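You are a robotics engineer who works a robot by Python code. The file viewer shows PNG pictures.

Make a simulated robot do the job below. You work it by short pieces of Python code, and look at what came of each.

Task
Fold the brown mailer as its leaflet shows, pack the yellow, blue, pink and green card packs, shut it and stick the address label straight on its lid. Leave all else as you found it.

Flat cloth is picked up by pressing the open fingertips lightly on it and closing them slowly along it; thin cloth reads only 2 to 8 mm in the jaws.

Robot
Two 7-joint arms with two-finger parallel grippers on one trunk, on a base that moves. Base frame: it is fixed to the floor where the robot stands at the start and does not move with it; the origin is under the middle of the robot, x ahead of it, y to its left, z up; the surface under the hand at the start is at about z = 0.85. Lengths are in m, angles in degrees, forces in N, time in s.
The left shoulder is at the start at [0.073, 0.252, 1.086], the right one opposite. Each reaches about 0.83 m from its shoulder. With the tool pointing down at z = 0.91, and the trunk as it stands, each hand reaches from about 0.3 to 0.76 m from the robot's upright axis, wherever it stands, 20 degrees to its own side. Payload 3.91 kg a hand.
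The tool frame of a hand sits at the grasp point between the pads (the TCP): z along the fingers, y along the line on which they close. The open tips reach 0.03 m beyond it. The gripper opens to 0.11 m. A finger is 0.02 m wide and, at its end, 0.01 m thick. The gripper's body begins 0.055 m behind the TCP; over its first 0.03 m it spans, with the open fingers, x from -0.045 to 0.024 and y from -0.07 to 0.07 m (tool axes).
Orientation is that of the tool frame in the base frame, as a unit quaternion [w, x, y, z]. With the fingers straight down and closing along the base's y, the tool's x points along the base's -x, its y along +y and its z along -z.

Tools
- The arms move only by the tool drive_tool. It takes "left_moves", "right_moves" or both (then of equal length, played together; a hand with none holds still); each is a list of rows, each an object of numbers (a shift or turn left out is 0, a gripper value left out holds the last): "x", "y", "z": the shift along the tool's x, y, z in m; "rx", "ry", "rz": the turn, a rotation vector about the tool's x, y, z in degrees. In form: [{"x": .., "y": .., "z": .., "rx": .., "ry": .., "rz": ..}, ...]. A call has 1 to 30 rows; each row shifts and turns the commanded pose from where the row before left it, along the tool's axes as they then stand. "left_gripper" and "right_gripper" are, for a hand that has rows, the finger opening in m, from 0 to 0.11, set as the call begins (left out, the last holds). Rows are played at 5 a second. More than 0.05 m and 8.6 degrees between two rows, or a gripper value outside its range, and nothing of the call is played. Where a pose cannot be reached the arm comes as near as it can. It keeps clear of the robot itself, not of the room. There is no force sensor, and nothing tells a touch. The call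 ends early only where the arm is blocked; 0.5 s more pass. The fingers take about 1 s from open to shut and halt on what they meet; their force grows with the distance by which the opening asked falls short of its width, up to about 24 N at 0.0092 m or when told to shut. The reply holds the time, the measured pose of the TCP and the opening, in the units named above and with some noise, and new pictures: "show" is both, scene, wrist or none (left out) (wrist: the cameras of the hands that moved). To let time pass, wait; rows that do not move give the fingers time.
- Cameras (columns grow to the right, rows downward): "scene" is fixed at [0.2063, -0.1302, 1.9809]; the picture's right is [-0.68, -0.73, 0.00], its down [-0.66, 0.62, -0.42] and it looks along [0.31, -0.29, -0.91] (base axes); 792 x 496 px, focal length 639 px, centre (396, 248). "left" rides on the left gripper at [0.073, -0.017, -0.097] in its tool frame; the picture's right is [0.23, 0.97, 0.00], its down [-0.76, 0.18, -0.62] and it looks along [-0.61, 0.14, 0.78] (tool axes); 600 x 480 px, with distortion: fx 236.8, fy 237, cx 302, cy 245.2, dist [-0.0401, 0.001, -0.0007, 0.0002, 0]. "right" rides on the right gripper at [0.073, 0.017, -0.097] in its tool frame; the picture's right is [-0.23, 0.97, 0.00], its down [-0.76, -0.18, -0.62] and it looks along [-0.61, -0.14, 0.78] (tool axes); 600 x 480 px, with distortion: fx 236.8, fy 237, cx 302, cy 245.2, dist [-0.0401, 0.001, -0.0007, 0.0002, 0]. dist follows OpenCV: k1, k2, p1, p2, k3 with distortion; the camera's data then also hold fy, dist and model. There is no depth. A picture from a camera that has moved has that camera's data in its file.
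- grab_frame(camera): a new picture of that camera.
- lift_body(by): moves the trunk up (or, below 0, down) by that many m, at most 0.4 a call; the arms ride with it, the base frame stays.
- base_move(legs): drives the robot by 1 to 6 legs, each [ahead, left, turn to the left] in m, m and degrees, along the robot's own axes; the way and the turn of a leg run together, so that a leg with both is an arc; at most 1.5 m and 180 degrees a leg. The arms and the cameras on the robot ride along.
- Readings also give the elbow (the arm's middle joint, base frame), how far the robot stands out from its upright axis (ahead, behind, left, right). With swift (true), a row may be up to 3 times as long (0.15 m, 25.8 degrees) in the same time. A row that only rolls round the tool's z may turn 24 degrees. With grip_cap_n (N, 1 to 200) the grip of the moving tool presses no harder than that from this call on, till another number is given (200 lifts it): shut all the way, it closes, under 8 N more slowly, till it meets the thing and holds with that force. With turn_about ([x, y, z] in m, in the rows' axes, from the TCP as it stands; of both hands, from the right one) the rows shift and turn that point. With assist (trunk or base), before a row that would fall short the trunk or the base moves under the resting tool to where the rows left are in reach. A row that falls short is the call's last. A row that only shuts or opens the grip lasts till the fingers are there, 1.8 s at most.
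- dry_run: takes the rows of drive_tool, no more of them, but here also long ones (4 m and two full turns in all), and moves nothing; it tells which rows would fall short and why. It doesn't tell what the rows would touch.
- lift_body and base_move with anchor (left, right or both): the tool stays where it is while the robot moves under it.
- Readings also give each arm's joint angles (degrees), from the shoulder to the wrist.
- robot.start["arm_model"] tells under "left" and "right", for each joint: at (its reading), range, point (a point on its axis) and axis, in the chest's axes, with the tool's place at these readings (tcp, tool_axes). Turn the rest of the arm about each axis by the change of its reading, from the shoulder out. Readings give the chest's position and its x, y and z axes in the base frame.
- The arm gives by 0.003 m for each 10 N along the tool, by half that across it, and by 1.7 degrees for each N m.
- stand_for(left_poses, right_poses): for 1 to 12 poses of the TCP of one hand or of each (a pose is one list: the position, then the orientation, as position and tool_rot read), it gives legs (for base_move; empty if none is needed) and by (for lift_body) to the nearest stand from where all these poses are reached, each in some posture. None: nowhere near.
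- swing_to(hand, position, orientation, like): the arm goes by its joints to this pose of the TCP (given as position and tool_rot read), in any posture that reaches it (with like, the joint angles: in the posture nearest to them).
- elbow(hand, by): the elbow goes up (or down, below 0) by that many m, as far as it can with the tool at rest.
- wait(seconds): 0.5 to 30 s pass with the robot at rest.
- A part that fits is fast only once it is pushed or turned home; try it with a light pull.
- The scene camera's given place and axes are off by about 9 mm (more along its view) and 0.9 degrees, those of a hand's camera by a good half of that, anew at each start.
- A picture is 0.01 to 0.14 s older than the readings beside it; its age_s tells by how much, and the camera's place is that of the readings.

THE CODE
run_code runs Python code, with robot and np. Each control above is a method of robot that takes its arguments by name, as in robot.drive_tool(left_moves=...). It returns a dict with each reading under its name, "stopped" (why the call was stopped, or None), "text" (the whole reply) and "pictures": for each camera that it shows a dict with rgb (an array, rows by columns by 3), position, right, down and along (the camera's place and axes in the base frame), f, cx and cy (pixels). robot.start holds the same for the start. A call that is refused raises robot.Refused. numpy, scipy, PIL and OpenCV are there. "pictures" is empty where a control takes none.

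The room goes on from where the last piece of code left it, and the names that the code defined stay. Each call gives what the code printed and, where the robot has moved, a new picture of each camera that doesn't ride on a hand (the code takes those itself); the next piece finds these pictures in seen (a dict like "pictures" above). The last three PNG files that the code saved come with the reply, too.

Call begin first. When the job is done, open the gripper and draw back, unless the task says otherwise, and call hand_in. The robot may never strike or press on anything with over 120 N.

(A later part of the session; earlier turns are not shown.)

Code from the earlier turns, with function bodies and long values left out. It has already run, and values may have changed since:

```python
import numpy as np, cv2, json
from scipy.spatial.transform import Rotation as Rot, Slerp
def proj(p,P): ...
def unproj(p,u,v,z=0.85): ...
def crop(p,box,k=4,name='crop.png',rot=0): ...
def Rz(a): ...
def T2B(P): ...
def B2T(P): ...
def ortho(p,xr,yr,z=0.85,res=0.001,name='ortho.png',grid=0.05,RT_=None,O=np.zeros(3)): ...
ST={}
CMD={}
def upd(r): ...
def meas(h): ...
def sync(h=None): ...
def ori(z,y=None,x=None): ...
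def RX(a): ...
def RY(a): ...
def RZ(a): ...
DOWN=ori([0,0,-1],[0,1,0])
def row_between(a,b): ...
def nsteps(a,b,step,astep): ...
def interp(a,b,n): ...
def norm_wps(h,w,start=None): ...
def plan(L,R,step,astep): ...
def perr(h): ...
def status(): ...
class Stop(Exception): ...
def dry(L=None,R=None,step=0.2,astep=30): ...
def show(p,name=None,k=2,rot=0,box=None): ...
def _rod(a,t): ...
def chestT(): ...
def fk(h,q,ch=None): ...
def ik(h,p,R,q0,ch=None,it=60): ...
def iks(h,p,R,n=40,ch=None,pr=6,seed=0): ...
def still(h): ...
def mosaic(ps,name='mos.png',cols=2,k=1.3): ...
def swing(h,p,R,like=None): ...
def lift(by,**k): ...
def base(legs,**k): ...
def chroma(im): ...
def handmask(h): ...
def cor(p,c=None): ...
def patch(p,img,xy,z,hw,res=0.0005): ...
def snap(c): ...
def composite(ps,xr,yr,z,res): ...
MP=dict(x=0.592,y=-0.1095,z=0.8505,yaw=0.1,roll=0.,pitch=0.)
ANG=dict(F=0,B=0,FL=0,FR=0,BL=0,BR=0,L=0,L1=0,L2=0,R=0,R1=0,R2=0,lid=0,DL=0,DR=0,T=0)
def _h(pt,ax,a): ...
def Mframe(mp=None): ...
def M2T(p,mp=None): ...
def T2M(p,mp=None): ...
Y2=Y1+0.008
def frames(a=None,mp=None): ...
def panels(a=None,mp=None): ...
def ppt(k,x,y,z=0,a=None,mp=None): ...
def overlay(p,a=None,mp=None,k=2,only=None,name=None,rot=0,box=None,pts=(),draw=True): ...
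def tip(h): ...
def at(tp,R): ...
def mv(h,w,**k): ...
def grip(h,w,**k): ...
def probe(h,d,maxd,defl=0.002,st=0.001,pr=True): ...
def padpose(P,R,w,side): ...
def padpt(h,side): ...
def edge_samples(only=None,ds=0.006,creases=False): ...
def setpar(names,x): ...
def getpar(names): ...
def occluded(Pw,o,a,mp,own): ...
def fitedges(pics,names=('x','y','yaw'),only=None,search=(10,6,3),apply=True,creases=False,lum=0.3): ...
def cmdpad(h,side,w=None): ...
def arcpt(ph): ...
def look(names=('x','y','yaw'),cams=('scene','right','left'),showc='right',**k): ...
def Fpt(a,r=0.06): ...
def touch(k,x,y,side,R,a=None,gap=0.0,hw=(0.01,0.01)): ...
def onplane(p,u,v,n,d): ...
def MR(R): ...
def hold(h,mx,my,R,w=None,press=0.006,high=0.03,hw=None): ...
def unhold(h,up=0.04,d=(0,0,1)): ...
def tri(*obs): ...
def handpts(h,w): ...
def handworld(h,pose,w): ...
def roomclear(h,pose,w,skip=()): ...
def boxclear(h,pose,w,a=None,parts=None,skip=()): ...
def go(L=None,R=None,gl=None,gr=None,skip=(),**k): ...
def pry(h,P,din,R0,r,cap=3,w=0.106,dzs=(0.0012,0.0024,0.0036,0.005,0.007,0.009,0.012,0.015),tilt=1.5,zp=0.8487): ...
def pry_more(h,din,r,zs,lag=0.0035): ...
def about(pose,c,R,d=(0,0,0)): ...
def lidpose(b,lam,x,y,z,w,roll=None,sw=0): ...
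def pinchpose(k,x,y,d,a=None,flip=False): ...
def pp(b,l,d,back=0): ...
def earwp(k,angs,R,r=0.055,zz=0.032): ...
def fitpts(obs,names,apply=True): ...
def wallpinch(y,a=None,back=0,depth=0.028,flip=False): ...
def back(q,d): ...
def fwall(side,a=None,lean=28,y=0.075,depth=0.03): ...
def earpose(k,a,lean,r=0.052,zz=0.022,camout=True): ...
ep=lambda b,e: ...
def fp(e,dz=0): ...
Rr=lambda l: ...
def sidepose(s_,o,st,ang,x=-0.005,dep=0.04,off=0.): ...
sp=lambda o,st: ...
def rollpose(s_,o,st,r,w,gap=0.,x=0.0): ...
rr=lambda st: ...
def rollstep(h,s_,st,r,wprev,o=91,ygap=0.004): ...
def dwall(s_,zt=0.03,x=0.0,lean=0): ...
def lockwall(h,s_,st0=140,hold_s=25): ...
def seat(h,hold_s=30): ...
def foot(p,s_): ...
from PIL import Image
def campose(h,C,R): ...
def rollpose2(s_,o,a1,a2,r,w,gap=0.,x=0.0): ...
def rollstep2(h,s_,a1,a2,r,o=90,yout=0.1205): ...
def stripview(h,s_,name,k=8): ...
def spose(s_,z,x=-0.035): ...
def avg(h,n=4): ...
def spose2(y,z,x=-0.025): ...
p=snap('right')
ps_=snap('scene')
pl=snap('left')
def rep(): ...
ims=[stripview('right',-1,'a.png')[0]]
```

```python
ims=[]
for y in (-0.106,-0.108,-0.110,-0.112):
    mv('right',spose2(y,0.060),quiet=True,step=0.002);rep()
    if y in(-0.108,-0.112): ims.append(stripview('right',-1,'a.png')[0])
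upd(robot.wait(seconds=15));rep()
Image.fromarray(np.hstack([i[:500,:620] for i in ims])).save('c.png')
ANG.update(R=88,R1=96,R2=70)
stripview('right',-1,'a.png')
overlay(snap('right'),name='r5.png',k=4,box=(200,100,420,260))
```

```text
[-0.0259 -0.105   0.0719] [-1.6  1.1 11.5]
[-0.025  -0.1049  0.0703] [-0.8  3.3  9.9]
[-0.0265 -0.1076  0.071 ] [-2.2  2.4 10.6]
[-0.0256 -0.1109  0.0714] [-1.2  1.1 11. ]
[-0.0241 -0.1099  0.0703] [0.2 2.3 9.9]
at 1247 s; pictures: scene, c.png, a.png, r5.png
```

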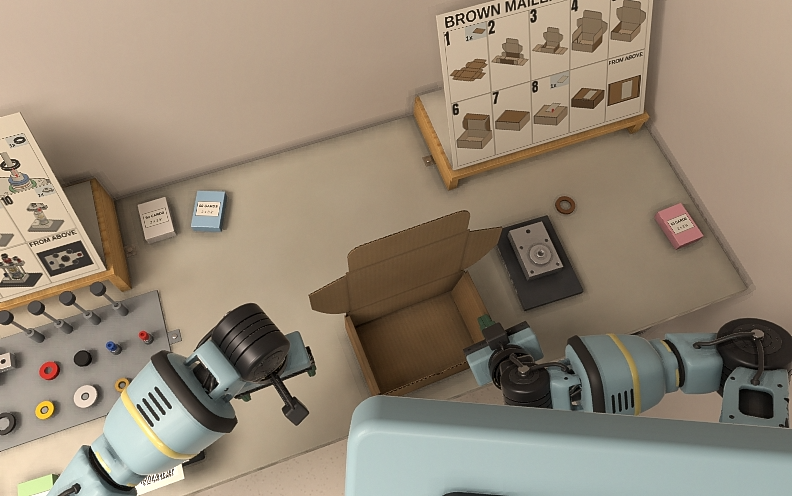

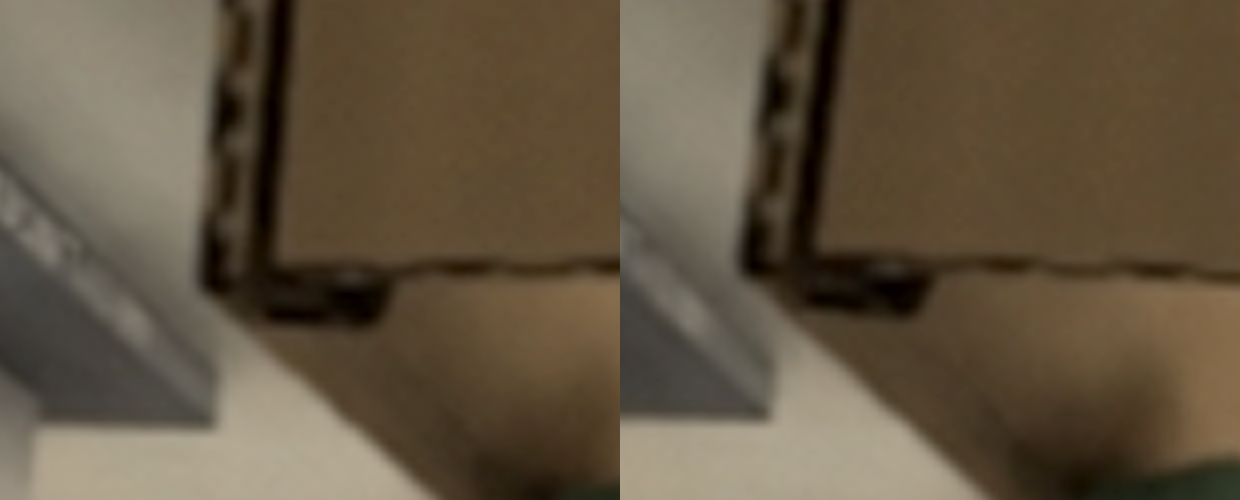

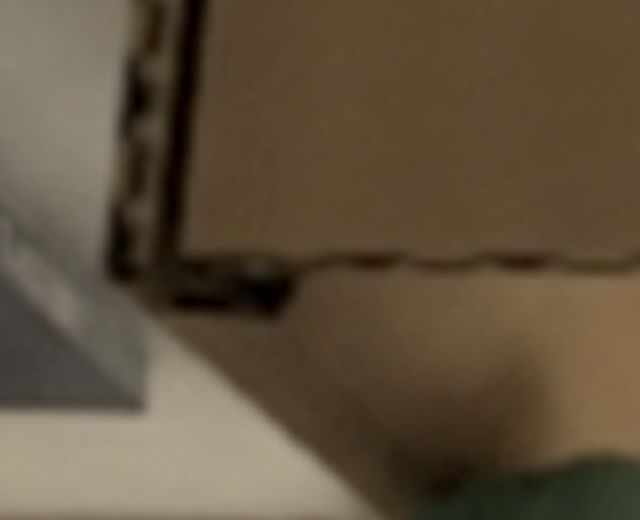

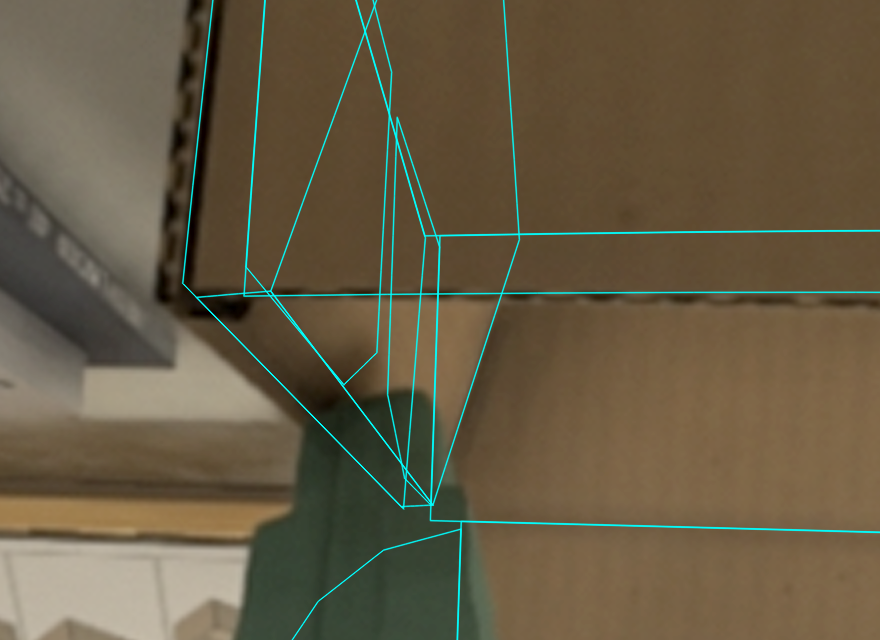

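```python
for y,z in ((-0.109,0.060),(-0.107,0.062),(-0.107,0.067),(-0.108,0.073),(-0.110,0.080),(-0.112,0.088)):
    mv('right',spose2(y,z),quiet=True,step=0.004)
upd(robot.wait(seconds=2))
ANG.update(R=87,R1=63,R2=80)
p=snap('right');ps_=snap('scene');pl=snap('left')
fitedges([p,ps_,pl],('x','y','yaw','B','lid'),only=['F','B','L','lid','T','DL','DR'],search=(5,3))
stripview('right',-1,'a.png');overlay(p,name='r5.png')
```

```text
fit {'x': 0.5277, 'y': -0.2164, 'yaw': 2.5877, 'B': 86.977, 'lid': -2.3446} n 204 med 0.50
at 1253 s; pictures: scene, a.png, r5.png
```

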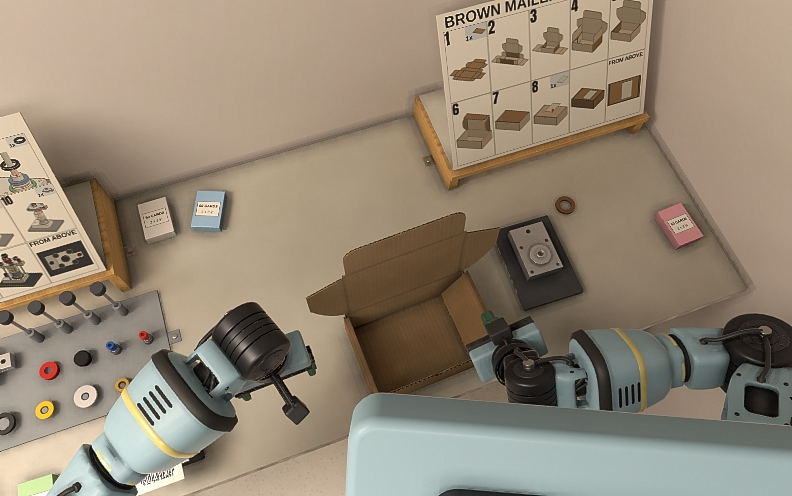

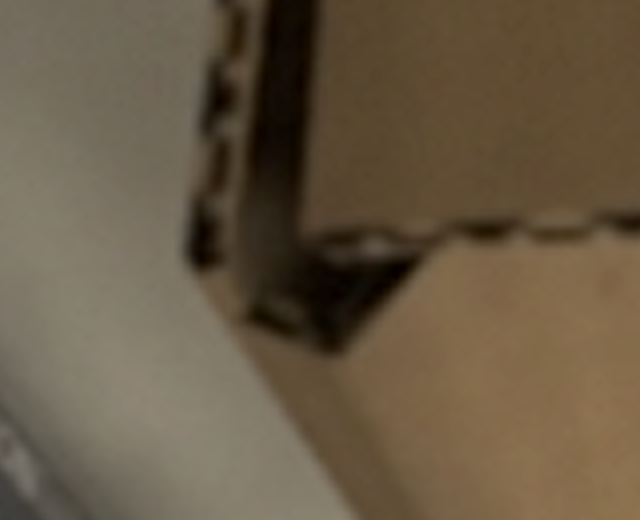

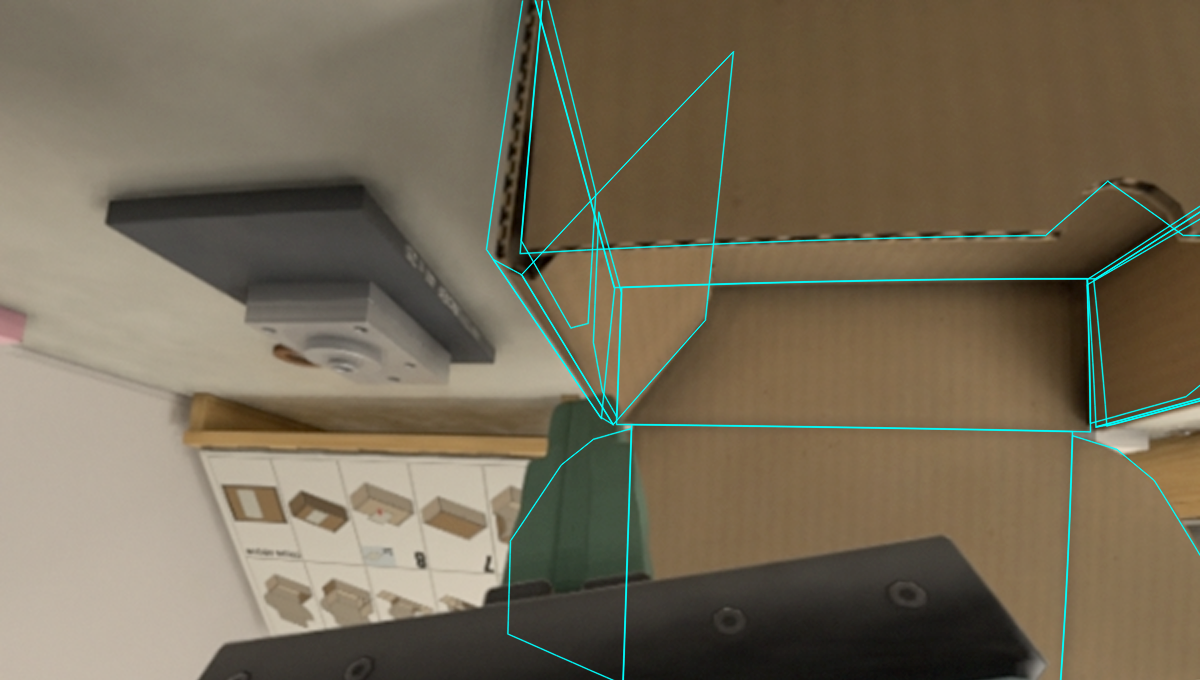

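```python
mv('right',(CMD['right'][0]+[0,0,0.04],None),quiet=True)
q=rollpose2(-1,88,66,72,0.055,0.0);w0=abs(-0.123-T2M(q[0])[1]);q=rollpose2(-1,88,66,72,0.055,w0);print(w0)
mv('right',(q[0]+[0,0,0.065],q[1]),free='r',quiet=True,gr=w0)
ps=look(names=('x','y','yaw'),cams=('scene','right','left'),showc=[],only=['F','B','L','lid','T','DL','DR'],search=(5,3))
q=rollpose2(-1,88,66,72,0.055,w0)
mv('right',q,free='r',fix=True,quiet=True,step=0.012)
for a1,a2 in ((68,76),(70,80),(73,83),(75,86)): rollstep2('right',-1,a1,a2,0.055,o=90,yout=0.1195)
ANG.update(R=90,R1=75,R2=86)
ps=look(names=None,cams=('right',),showc=['right'])
```

```text
0.04760434732383405
fit {'x': 0.5266, 'y': -0.2154, 'yaw': 2.1286} n 182 med 0.75
68 76 0.055 w 0.0417 0.0416 [0.  0.5 1.9]
70 80 0.055 w 0.0375 0.0375 [ 0.8 -0.   0.3]
73 83 0.055 w 0.0330 0.0333 [1.1 1.6 1.4]
75 86 0.055 w 0.0289 0.0281 [1.3 1.5 1.4]
at 1261 s; pictures: scene, right.png
```

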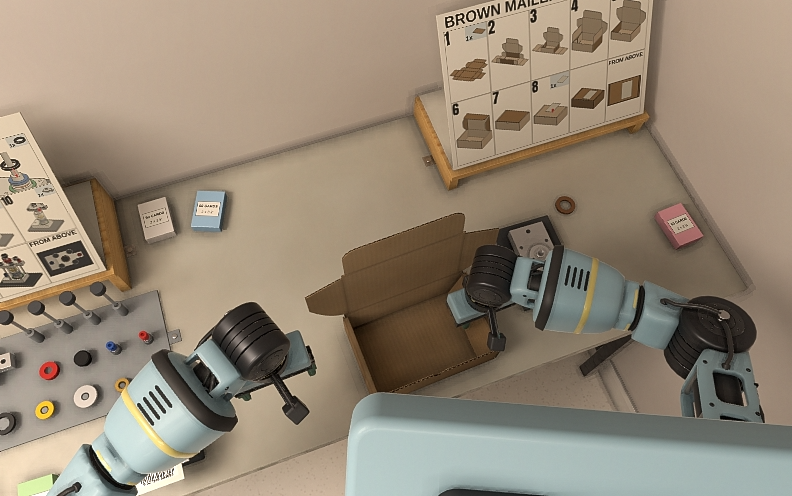

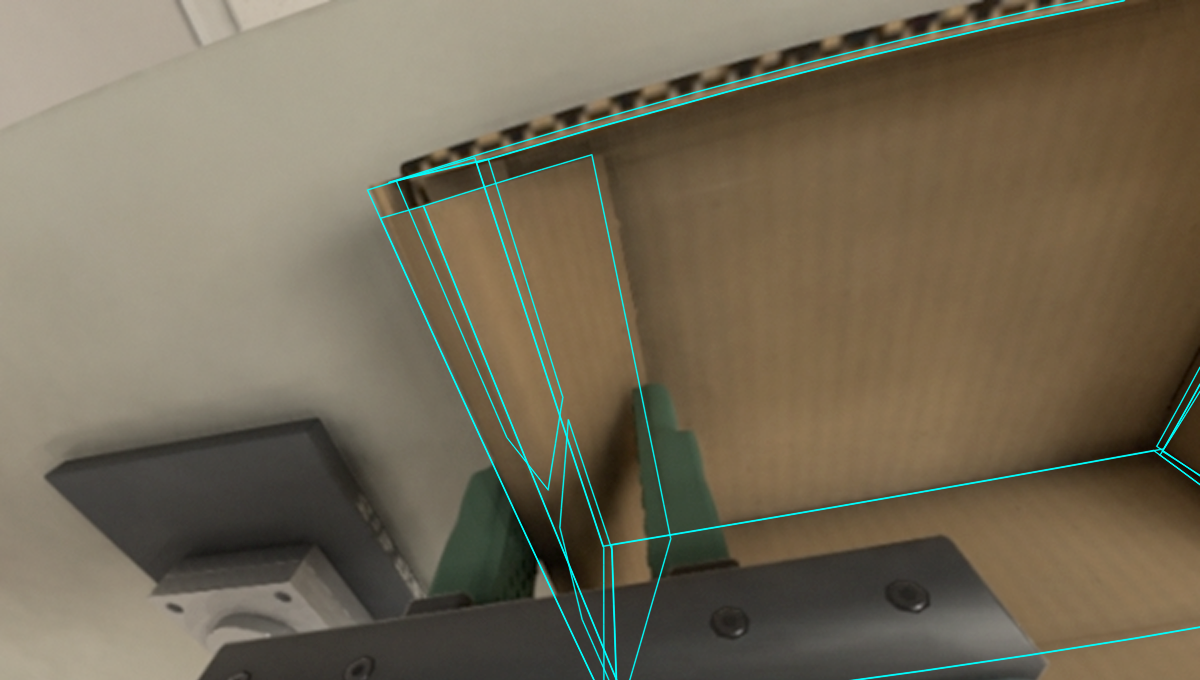

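```python
mv('right',(CMD['right'][0]-MR(DOWN)[:,1]*0.008,None),gr=0.0,quiet=True,check=False)
print(ST['right_width'],(perr('right')[0]*1000).round(1))
if ST['right_width']>0.0098:
    mv('right',(CMD['right'][0]+[0,0,0.002],None),quiet=True,check=False);print('up',ST['right_width'],(perr('right')[0]*1000).round(1))
if ST['right_width']>0.0098:
    q0=CMD['right'];cpt=tip('right');ax=MR(np.eye(3))[:,0]
    for d in (1.5,3):
        mv('right',about(q0,cpt,Rot.from_rotvec(ax*np.radians(d)).as_matrix()),quiet=True,check=False);print(d,ST['right_width'])
        if ST['right_width']<0.0125: break
    mv('right',q0,quiet=True,check=False);print(0,ST['right_width'])
probe('right',[0,0,-1],0.008,0.002,st=0.002,pr=True);print(ST['right_width'])
p=snap('right');overlay(p,name='r4.png',draw=False)
if ST['right_width']<0.0098:
    for w_ in (0.005,0.009,0.0125,0.016,0.03,0.05):
        grip('right',w_); print(ST['right_width'],tip('right').round(4))
    upd(robot.wait(seconds=3))
    overlay(snap('right'),name='r5.png',draw=False)
```

```text
0.0086 [ 0.3  1.5 -0.3]
  s 0.0020 lag 2.00 tip [ 0.5311 -0.3269  0.8745]
0.0086
0.0091 [ 0.5311 -0.3269  0.8745]
0.0091 [ 0.5306 -0.3262  0.8736]
0.0129 [ 0.5306 -0.3262  0.8737]
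0.016 [ 0.5306 -0.3262  0.8737]
0.0298 [ 0.5306 -0.3262  0.8737]
0.0501 [ 0.5306 -0.3262  0.8737]
at 1269 s; pictures: scene, r4.png, r5.png
```

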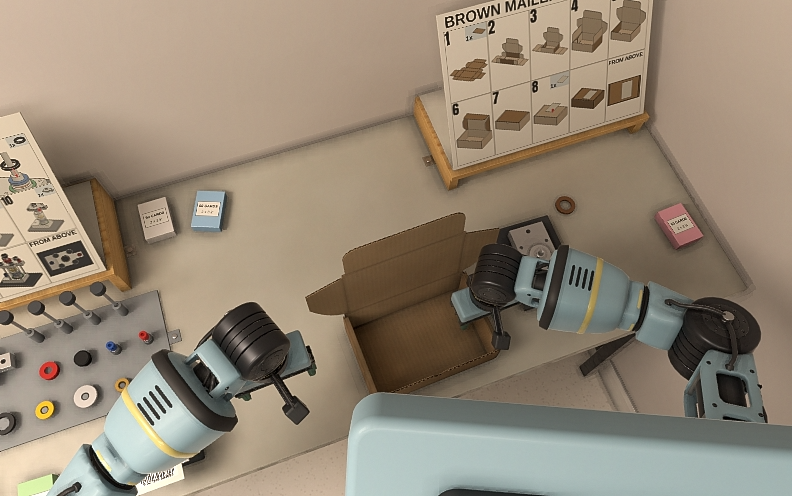

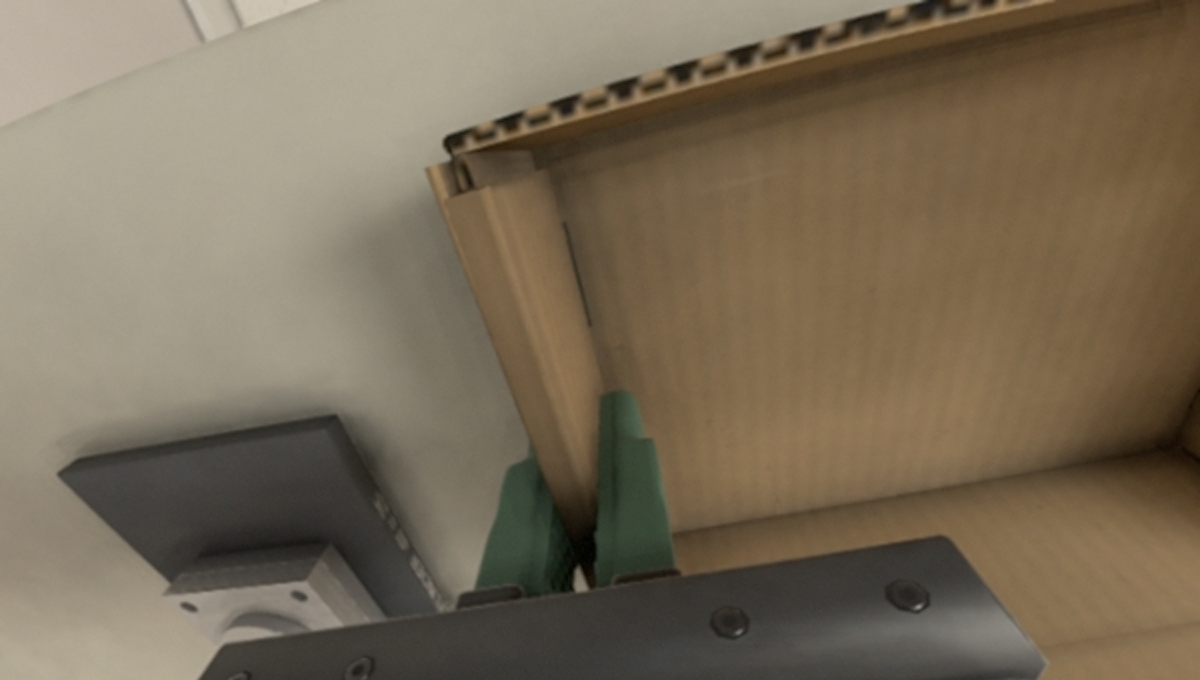

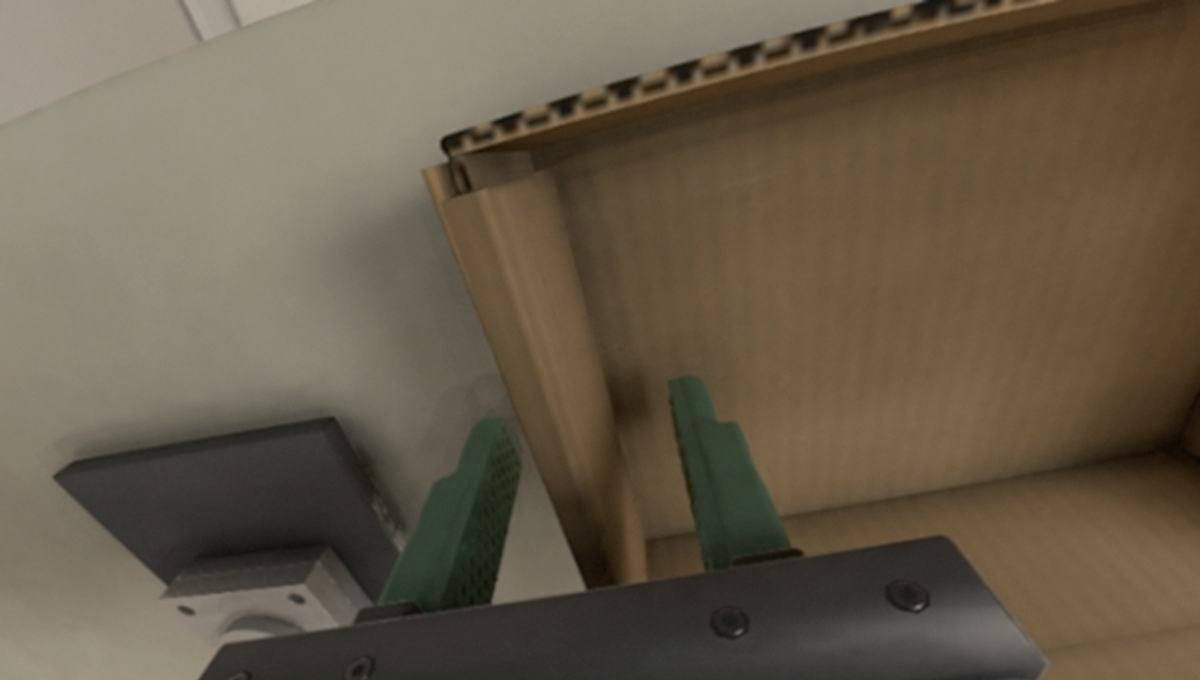

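```python
ims=[]
for i in range(3):
    p=avg('right',3);ims.append(overlay(p,name='a.png',k=6,box=(240,70,310,200),draw=False))
    if i<2: upd(robot.wait(seconds=30))
Image.fromarray(np.hstack(ims)).save('c.png')
```

```text
at 1329 s; pictures: scene, a.png, c.png
```

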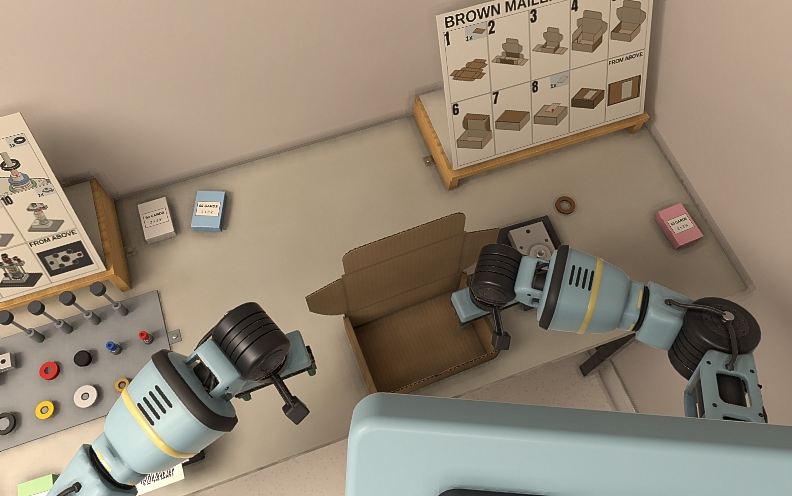

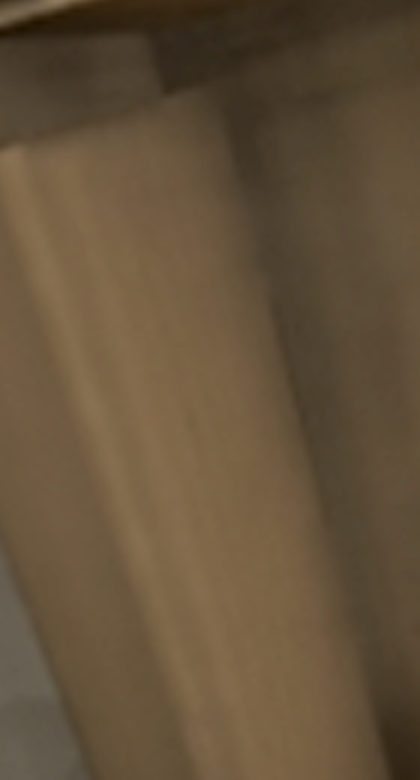

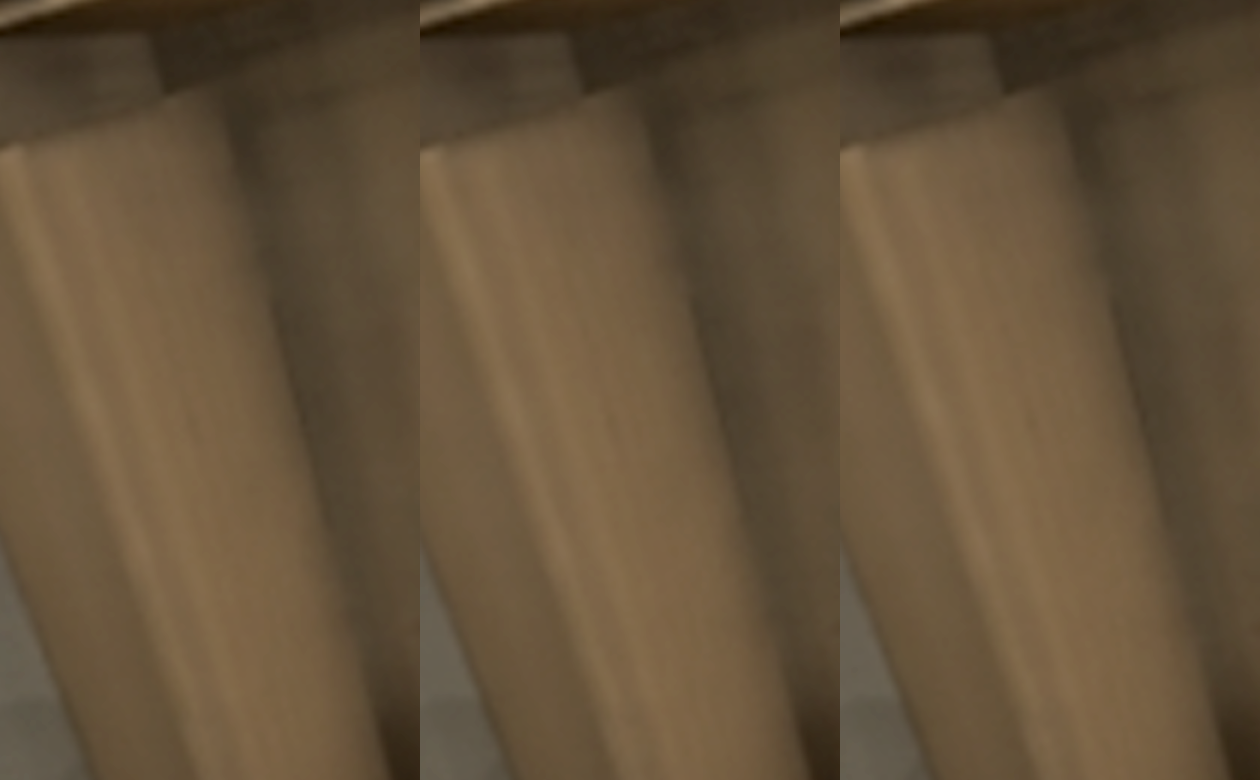

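```python
mv('right',(CMD['right'][0]+[0,0,0.085],None),quiet=True,step=0.02)
ANG.update(R=89.5,R1=79,R2=101)
ps=look(names=('x','y','yaw'),cams=('scene','right','left'),showc=[],only=['F','B','L','R','lid','T','DL','DR'],search=(5,3))
grip('right',0.0)
Rs=MR(RX(-6)@RY(-45)@DOWN)
mv('right',spose2(-0.106,0.10),quiet=True,free='r')
mv('right',spose2(-0.106,0.082),quiet=True,free='r',fix=True,step=0.01)
ims=[stripview('right',-1,'a.png')[0]]
for z in (0.077,0.073,0.070,0.067):
    mv('right',spose2(-0.106,z),quiet=True,step=0.002);rep()
ims.append(stripview('right',-1,'a.png')[0])
upd(robot.wait(seconds=15));rep()
for z in (0.072,0.077,0.082): mv('right',spose2(-0.106,z),quiet=True,step=0.002)
ims.append(stripview('right',-1,'a.png')[0])
Image.fromarray(np.hstack([i[100:480,100:540] for i in ims])).save('c.png');overlay(snap('right'),name='r5.png')
```

```text
fit {'x': 0.528, 'y': -0.2156, 'yaw': 2.2887} n 211 med 0.40
[-0.0264 -0.1073  0.0762] [-1.1 -1.3 -0.7]
[-0.0251 -0.1084  0.0761] [ 0.1 -2.3  3.1]
[-0.0251 -0.1084  0.0759] [-0.2 -2.2  5.8]
[-0.0264 -0.1067  0.0746] [-1.7 -0.7  7.5]
[-0.0262 -0.1064  0.0745] [-1.6 -0.5  7.3]
at 1355 s; pictures: scene, a.png, c.png, r5.png
```

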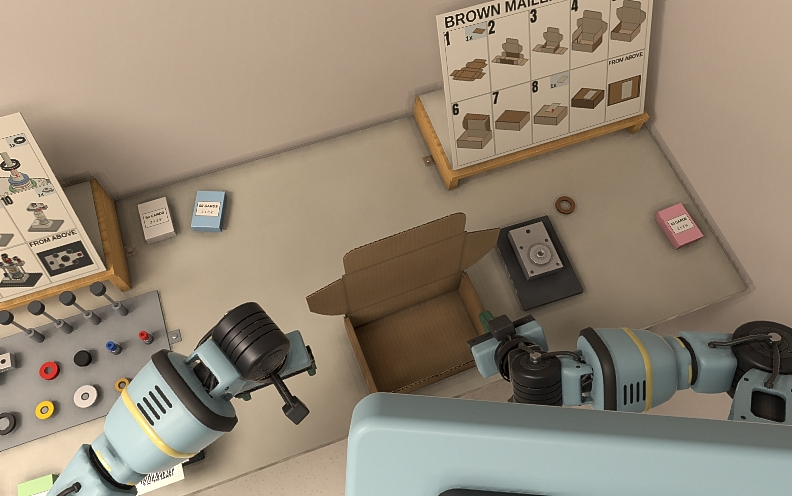

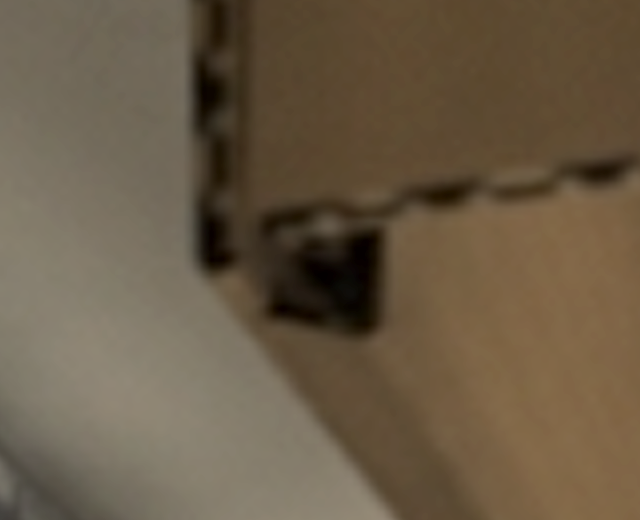

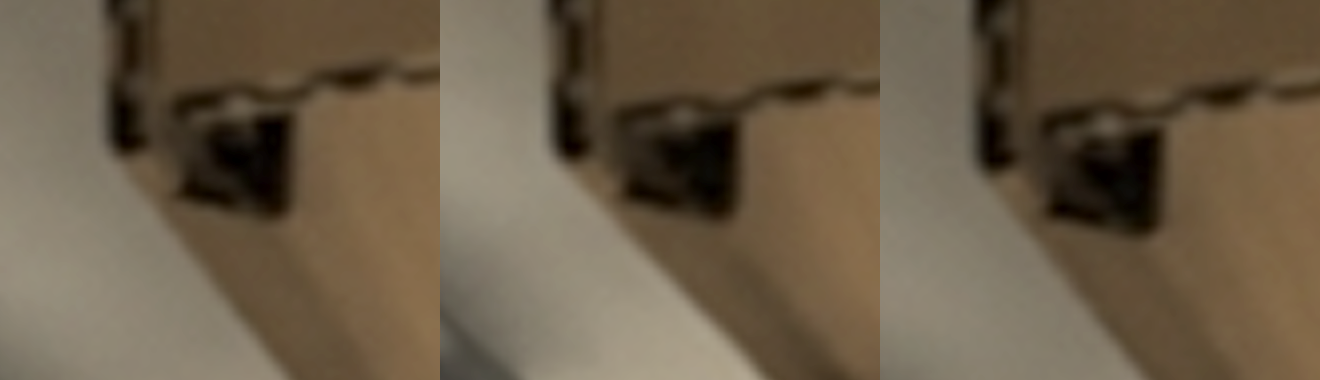

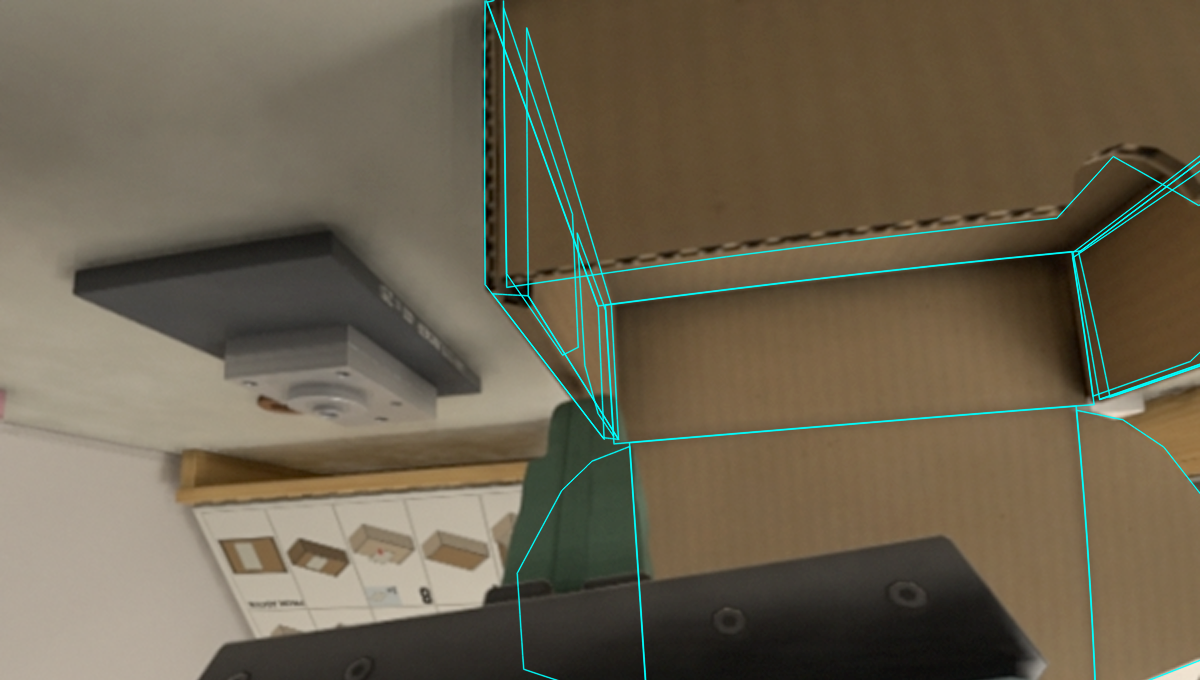

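```python
def section(p,yc,x=-0.068,zc=0.072,half=0.014,res=0.00005):
    ys=np.arange(yc+half,yc-half,-res);zs=np.arange(zc+0.008,zc-0.008,-res)
    Y,Z=np.meshgrid(ys,zs);P=np.stack([np.full(Y.shape,x),Y,Z,np.ones(Y.shape)],-1).reshape(-1,4)@Mframe(None).T
    uv=proj(p,T2B(P[:,:3])).reshape(*Y.shape,2).astype(np.float32)
    im=cv2.remap(p['rgb'],uv[...,0],uv[...,1],cv2.INTER_CUBIC)
    im=np.clip(255*(im/255.)**0.65*1.1,0,255).astype(np.uint8)
    for i in range(0,im.shape[0],40): im[i,::4]=(0,255,255)
    return im
def endview(h,s_):
    R=MR(RY(-52)@DOWN)
    q=campose(h,M2T([-0.125,s_*0.108,0.108]),R)
    return q
q=endview('right',-1);print(T2M(q[0]+q[1][:,2]*0.03))
mv('right',(CMD['right'][0]+[0,0,0.02],None),quiet=True)
mv('right',q,quiet=True,free='r');pR=avg('right')
overlay(pR,name='r5.png',draw=False)
mv('right',(np.array([0.48,-0.45,1.05]),MR(DOWN)),quiet=True,free='r')
grip('left',0.0)
q=endview('left',1)
mv('left',(q[0]+[0,0,0.03],q[1]),quiet=True,free='l');mv('left',q,quiet=True,free='l');pL=avg('left')
Image.fromarray(np.hstack([section(pL,0.110),section(pR,-0.110)])).save('c.png')
```

```text
[ 0.02002065 -0.125       0.08733578]
at 1362 s; pictures: scene, r5.png, c.png
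```

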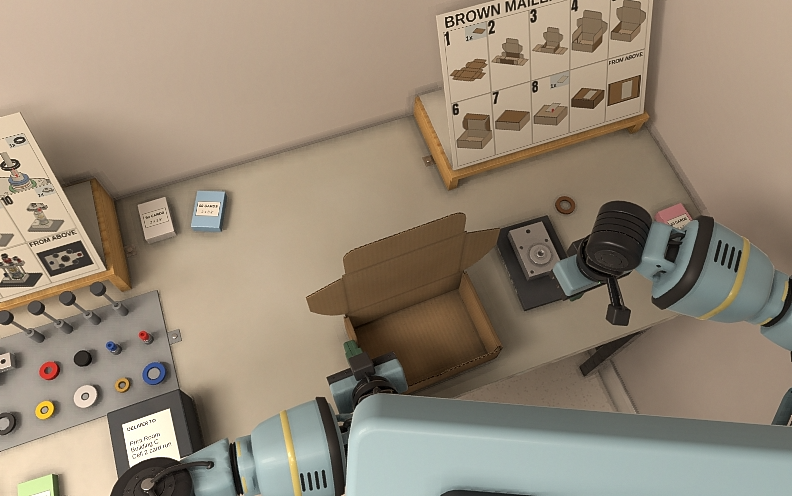

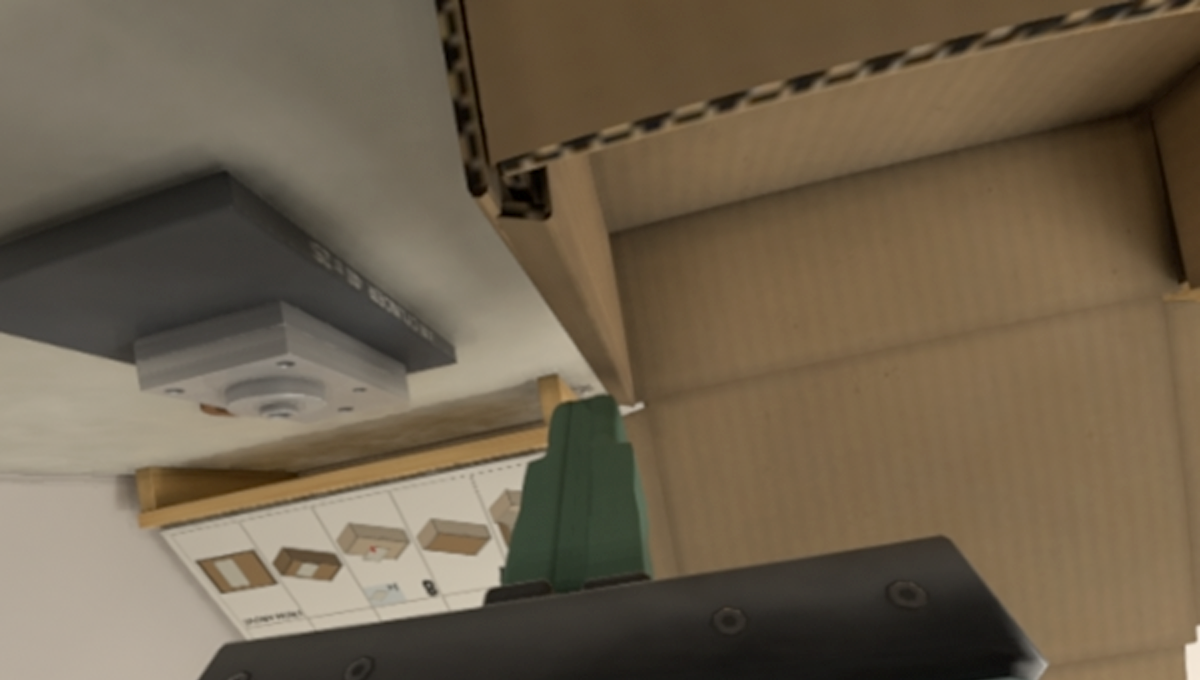

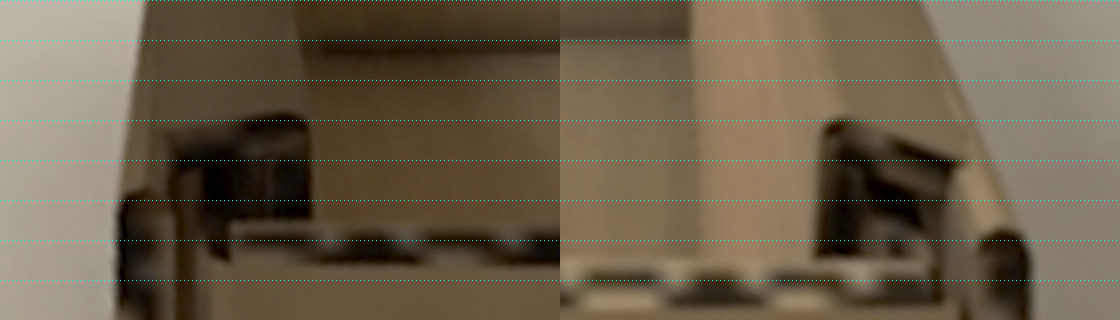

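```python
def floorview(p,yc,half=0.016,res=0.0001,z=0.001,x0=-0.078,x1=0.0):
    ys=np.arange(yc+half,yc-half,-res);xs=np.arange(x1,x0,-res)
    Y,X=np.meshgrid(ys,xs);P=np.stack([X,Y,np.full(Y.shape,z),np.ones(Y.shape)],-1).reshape(-1,4)@Mframe(None).T
    uv=proj(p,T2B(P[:,:3])).reshape(*Y.shape,2).astype(np.float32)
    im=cv2.remap(p['rgb'],uv[...,0],uv[...,1],cv2.INTER_CUBIC).astype(float)
    im=np.clip(im/np.percentile(im[...,0],90)*200,0,255).astype(np.uint8)
    im[-12:,::20]=(0,255,255)
    return im
mv('left',(CMD['left'][0]+[0,0,0.03],None),quiet=True)
mv('left',at(M2T([0.01,0.07,0.10]),MR(DOWN)),quiet=True,free='l')
mv('left',at(M2T([0.01,0.07,0.012]),MR(DOWN)),quiet=True,free='l',step=0.025);pL=avg('left',5)
mv('left',at(M2T([0.01,0.07,0.10]),MR(DOWN)),quiet=True,free='l',step=0.03)
mv('left',(np.array([0.50,0.03,1.05]),MR(DOWN)),quiet=True,free='l')
mv('right',at(M2T([0.01,-0.07,0.11]),MR(DOWN)),quiet=True,free='r')
mv('right',at(M2T([0.01,-0.07,0.012]),MR(DOWN)),quiet=True,free='r',step=0.025);pR=avg('right',5)
Image.fromarray(np.hstack([floorview(pL,0.106),floorview(pR,-0.106)])).save('c.png')
overlay(pL,name='l5.png',draw=False);overlay(pR,name='r5.png',draw=False)
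```

```text
at 1372 s; pictures: scene, c.png, l5.png, r5.png
```

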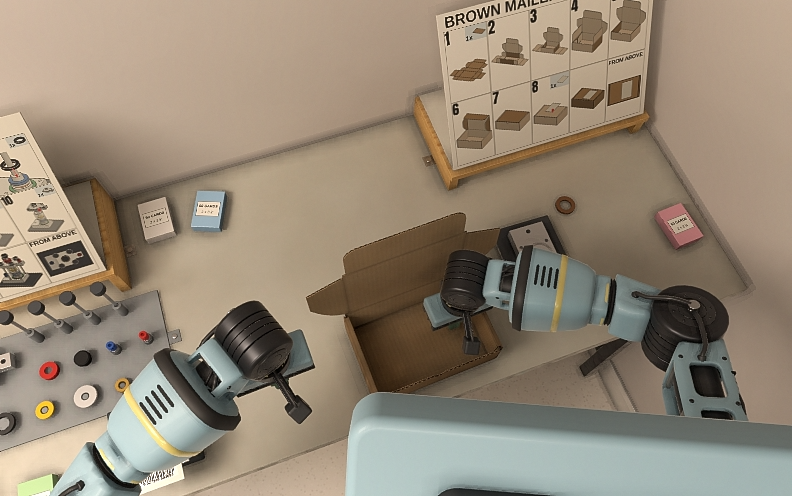

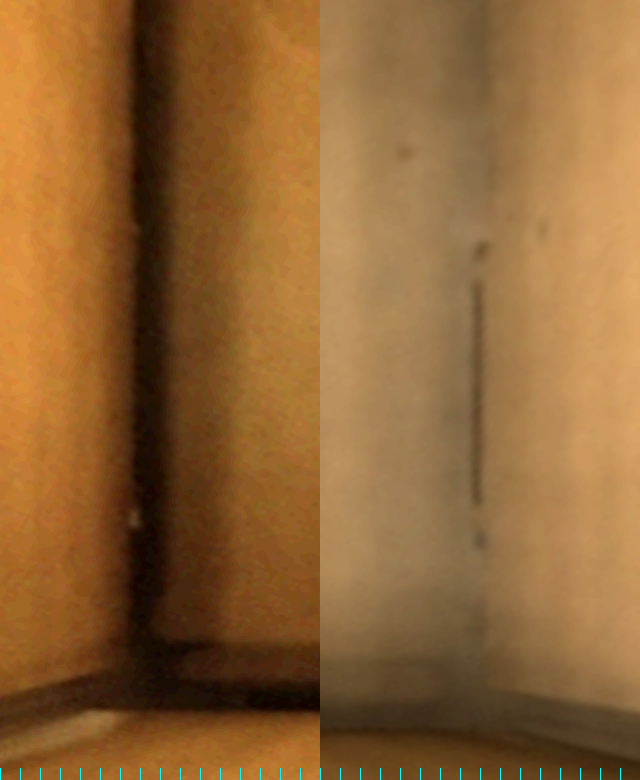

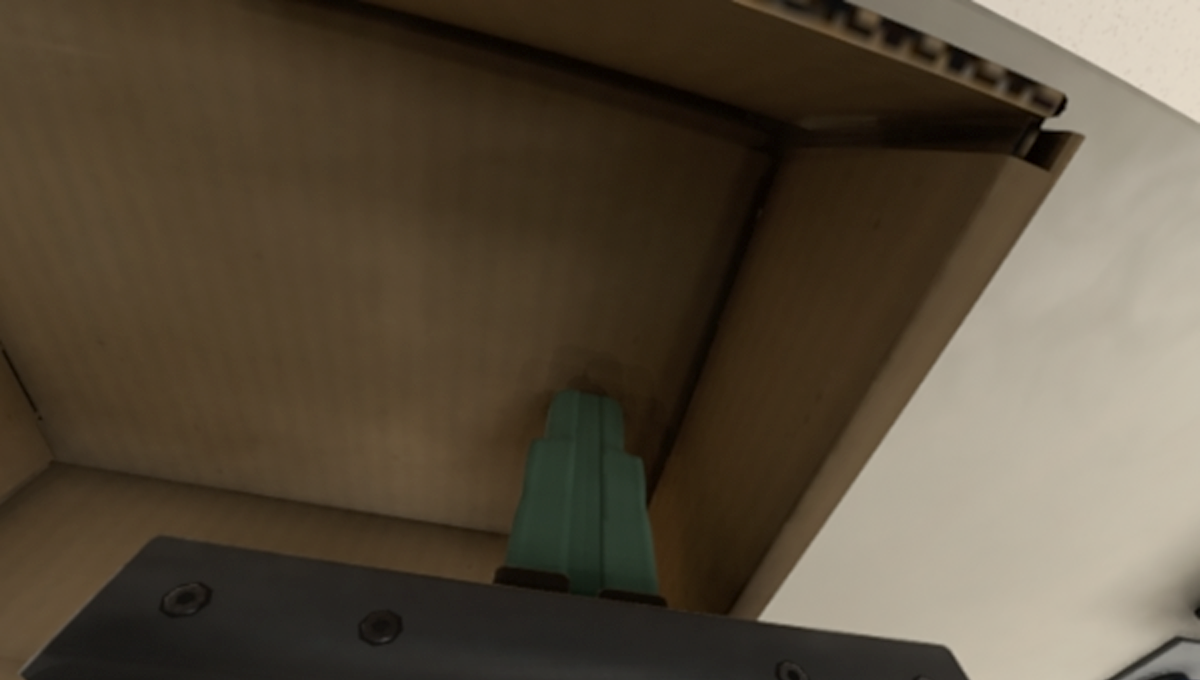

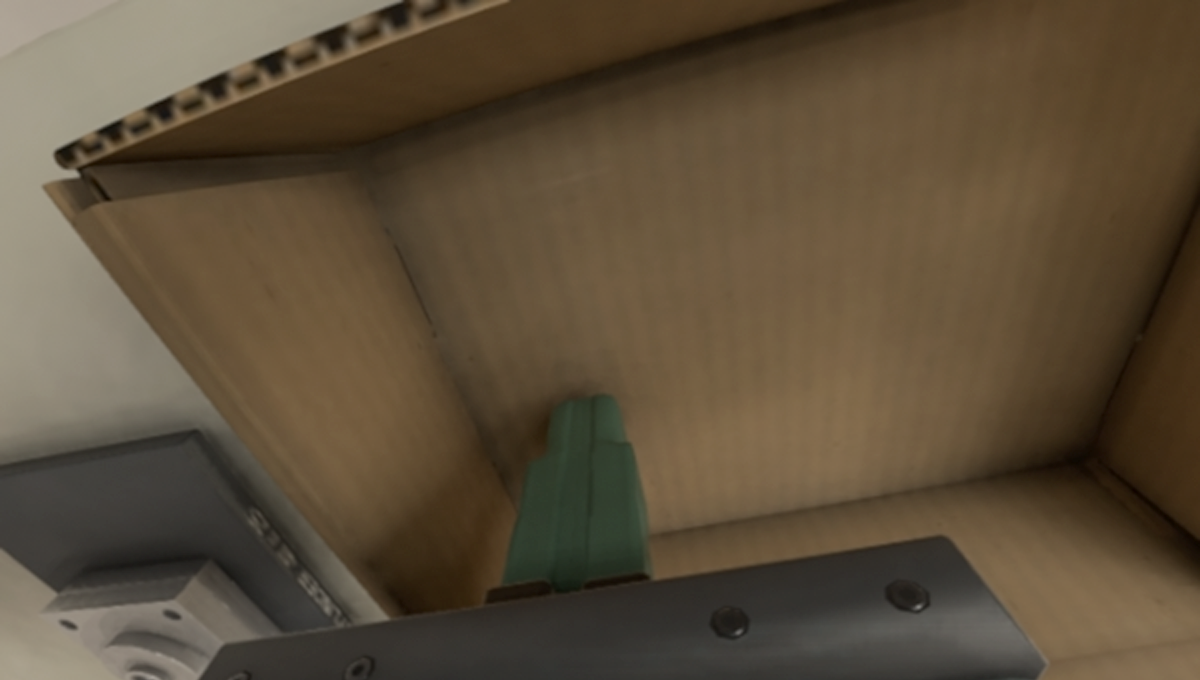

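```python
mv('right',at(M2T([0.0,-0.07,0.10]),MR(DOWN)),quiet=True,free='r',step=0.03)
mv('right',dwall(-1,0.10),quiet=True,free='r',gr=0.035)
fitedges([snap('right'),snap('scene'),snap('left')],('x','y','yaw'),only=['F','B','L','R','lid','T','DL','DR'],search=(5,3))
mv('right',dwall(-1,0.018),quiet=True,free='r',fix=True,step=0.02)
grip('right',0.014);grip('right',0.0);print(ST['right_width'],(perr('right')[0]*1000).round(1))
probe('right',[0,0,-1],0.010,0.005,st=0.002,pr=False);print(ST['right_width'],(perr('right')[0]*1000).round(1))
def footcrop(h='right'):
    p=avg(h,2);return overlay(p,name='a.png',k=5,box=(245,60,315,200),draw=False)
ims=[footcrop()]
q0=CMD['right'];cpt=q0[0]+q0[1][:,2]*0.04;ax=MR(np.eye(3))[:,0]
for d in (1.5,3,4.5):
    mv('right',about(q0,cpt,Rot.from_rotvec(-ax*np.radians(d)).as_matrix()),quiet=True,check=False)
    print(d,ST['right_width'],(perr('right')[0]*1000).round(1),perr('right')[1].round(1));ims.append(footcrop())
Image.fromarray(np.hstack(ims)).save('c.png')
```

```text
fit {'x': 0.5277, 'y': -0.2154, 'yaw': 2.0729} n 217 med 0.42
0.0087 [-0.3 -0.7  0.2]
0.0087 [-0.2 -0.7  6.2]
1.5 0.0088 [ 0.7 -1.   4.9] [ 1.   0.3 -0.1]
3 0.0089 [ 0.2 -1.5  4.9] [1.9 0.3 0. ]
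4.5 0.0094 [ 0.6 -1.2  4.9] [2.6 0.3 0. ]
at 1379 s; pictures: scene, a.png, c.png
```

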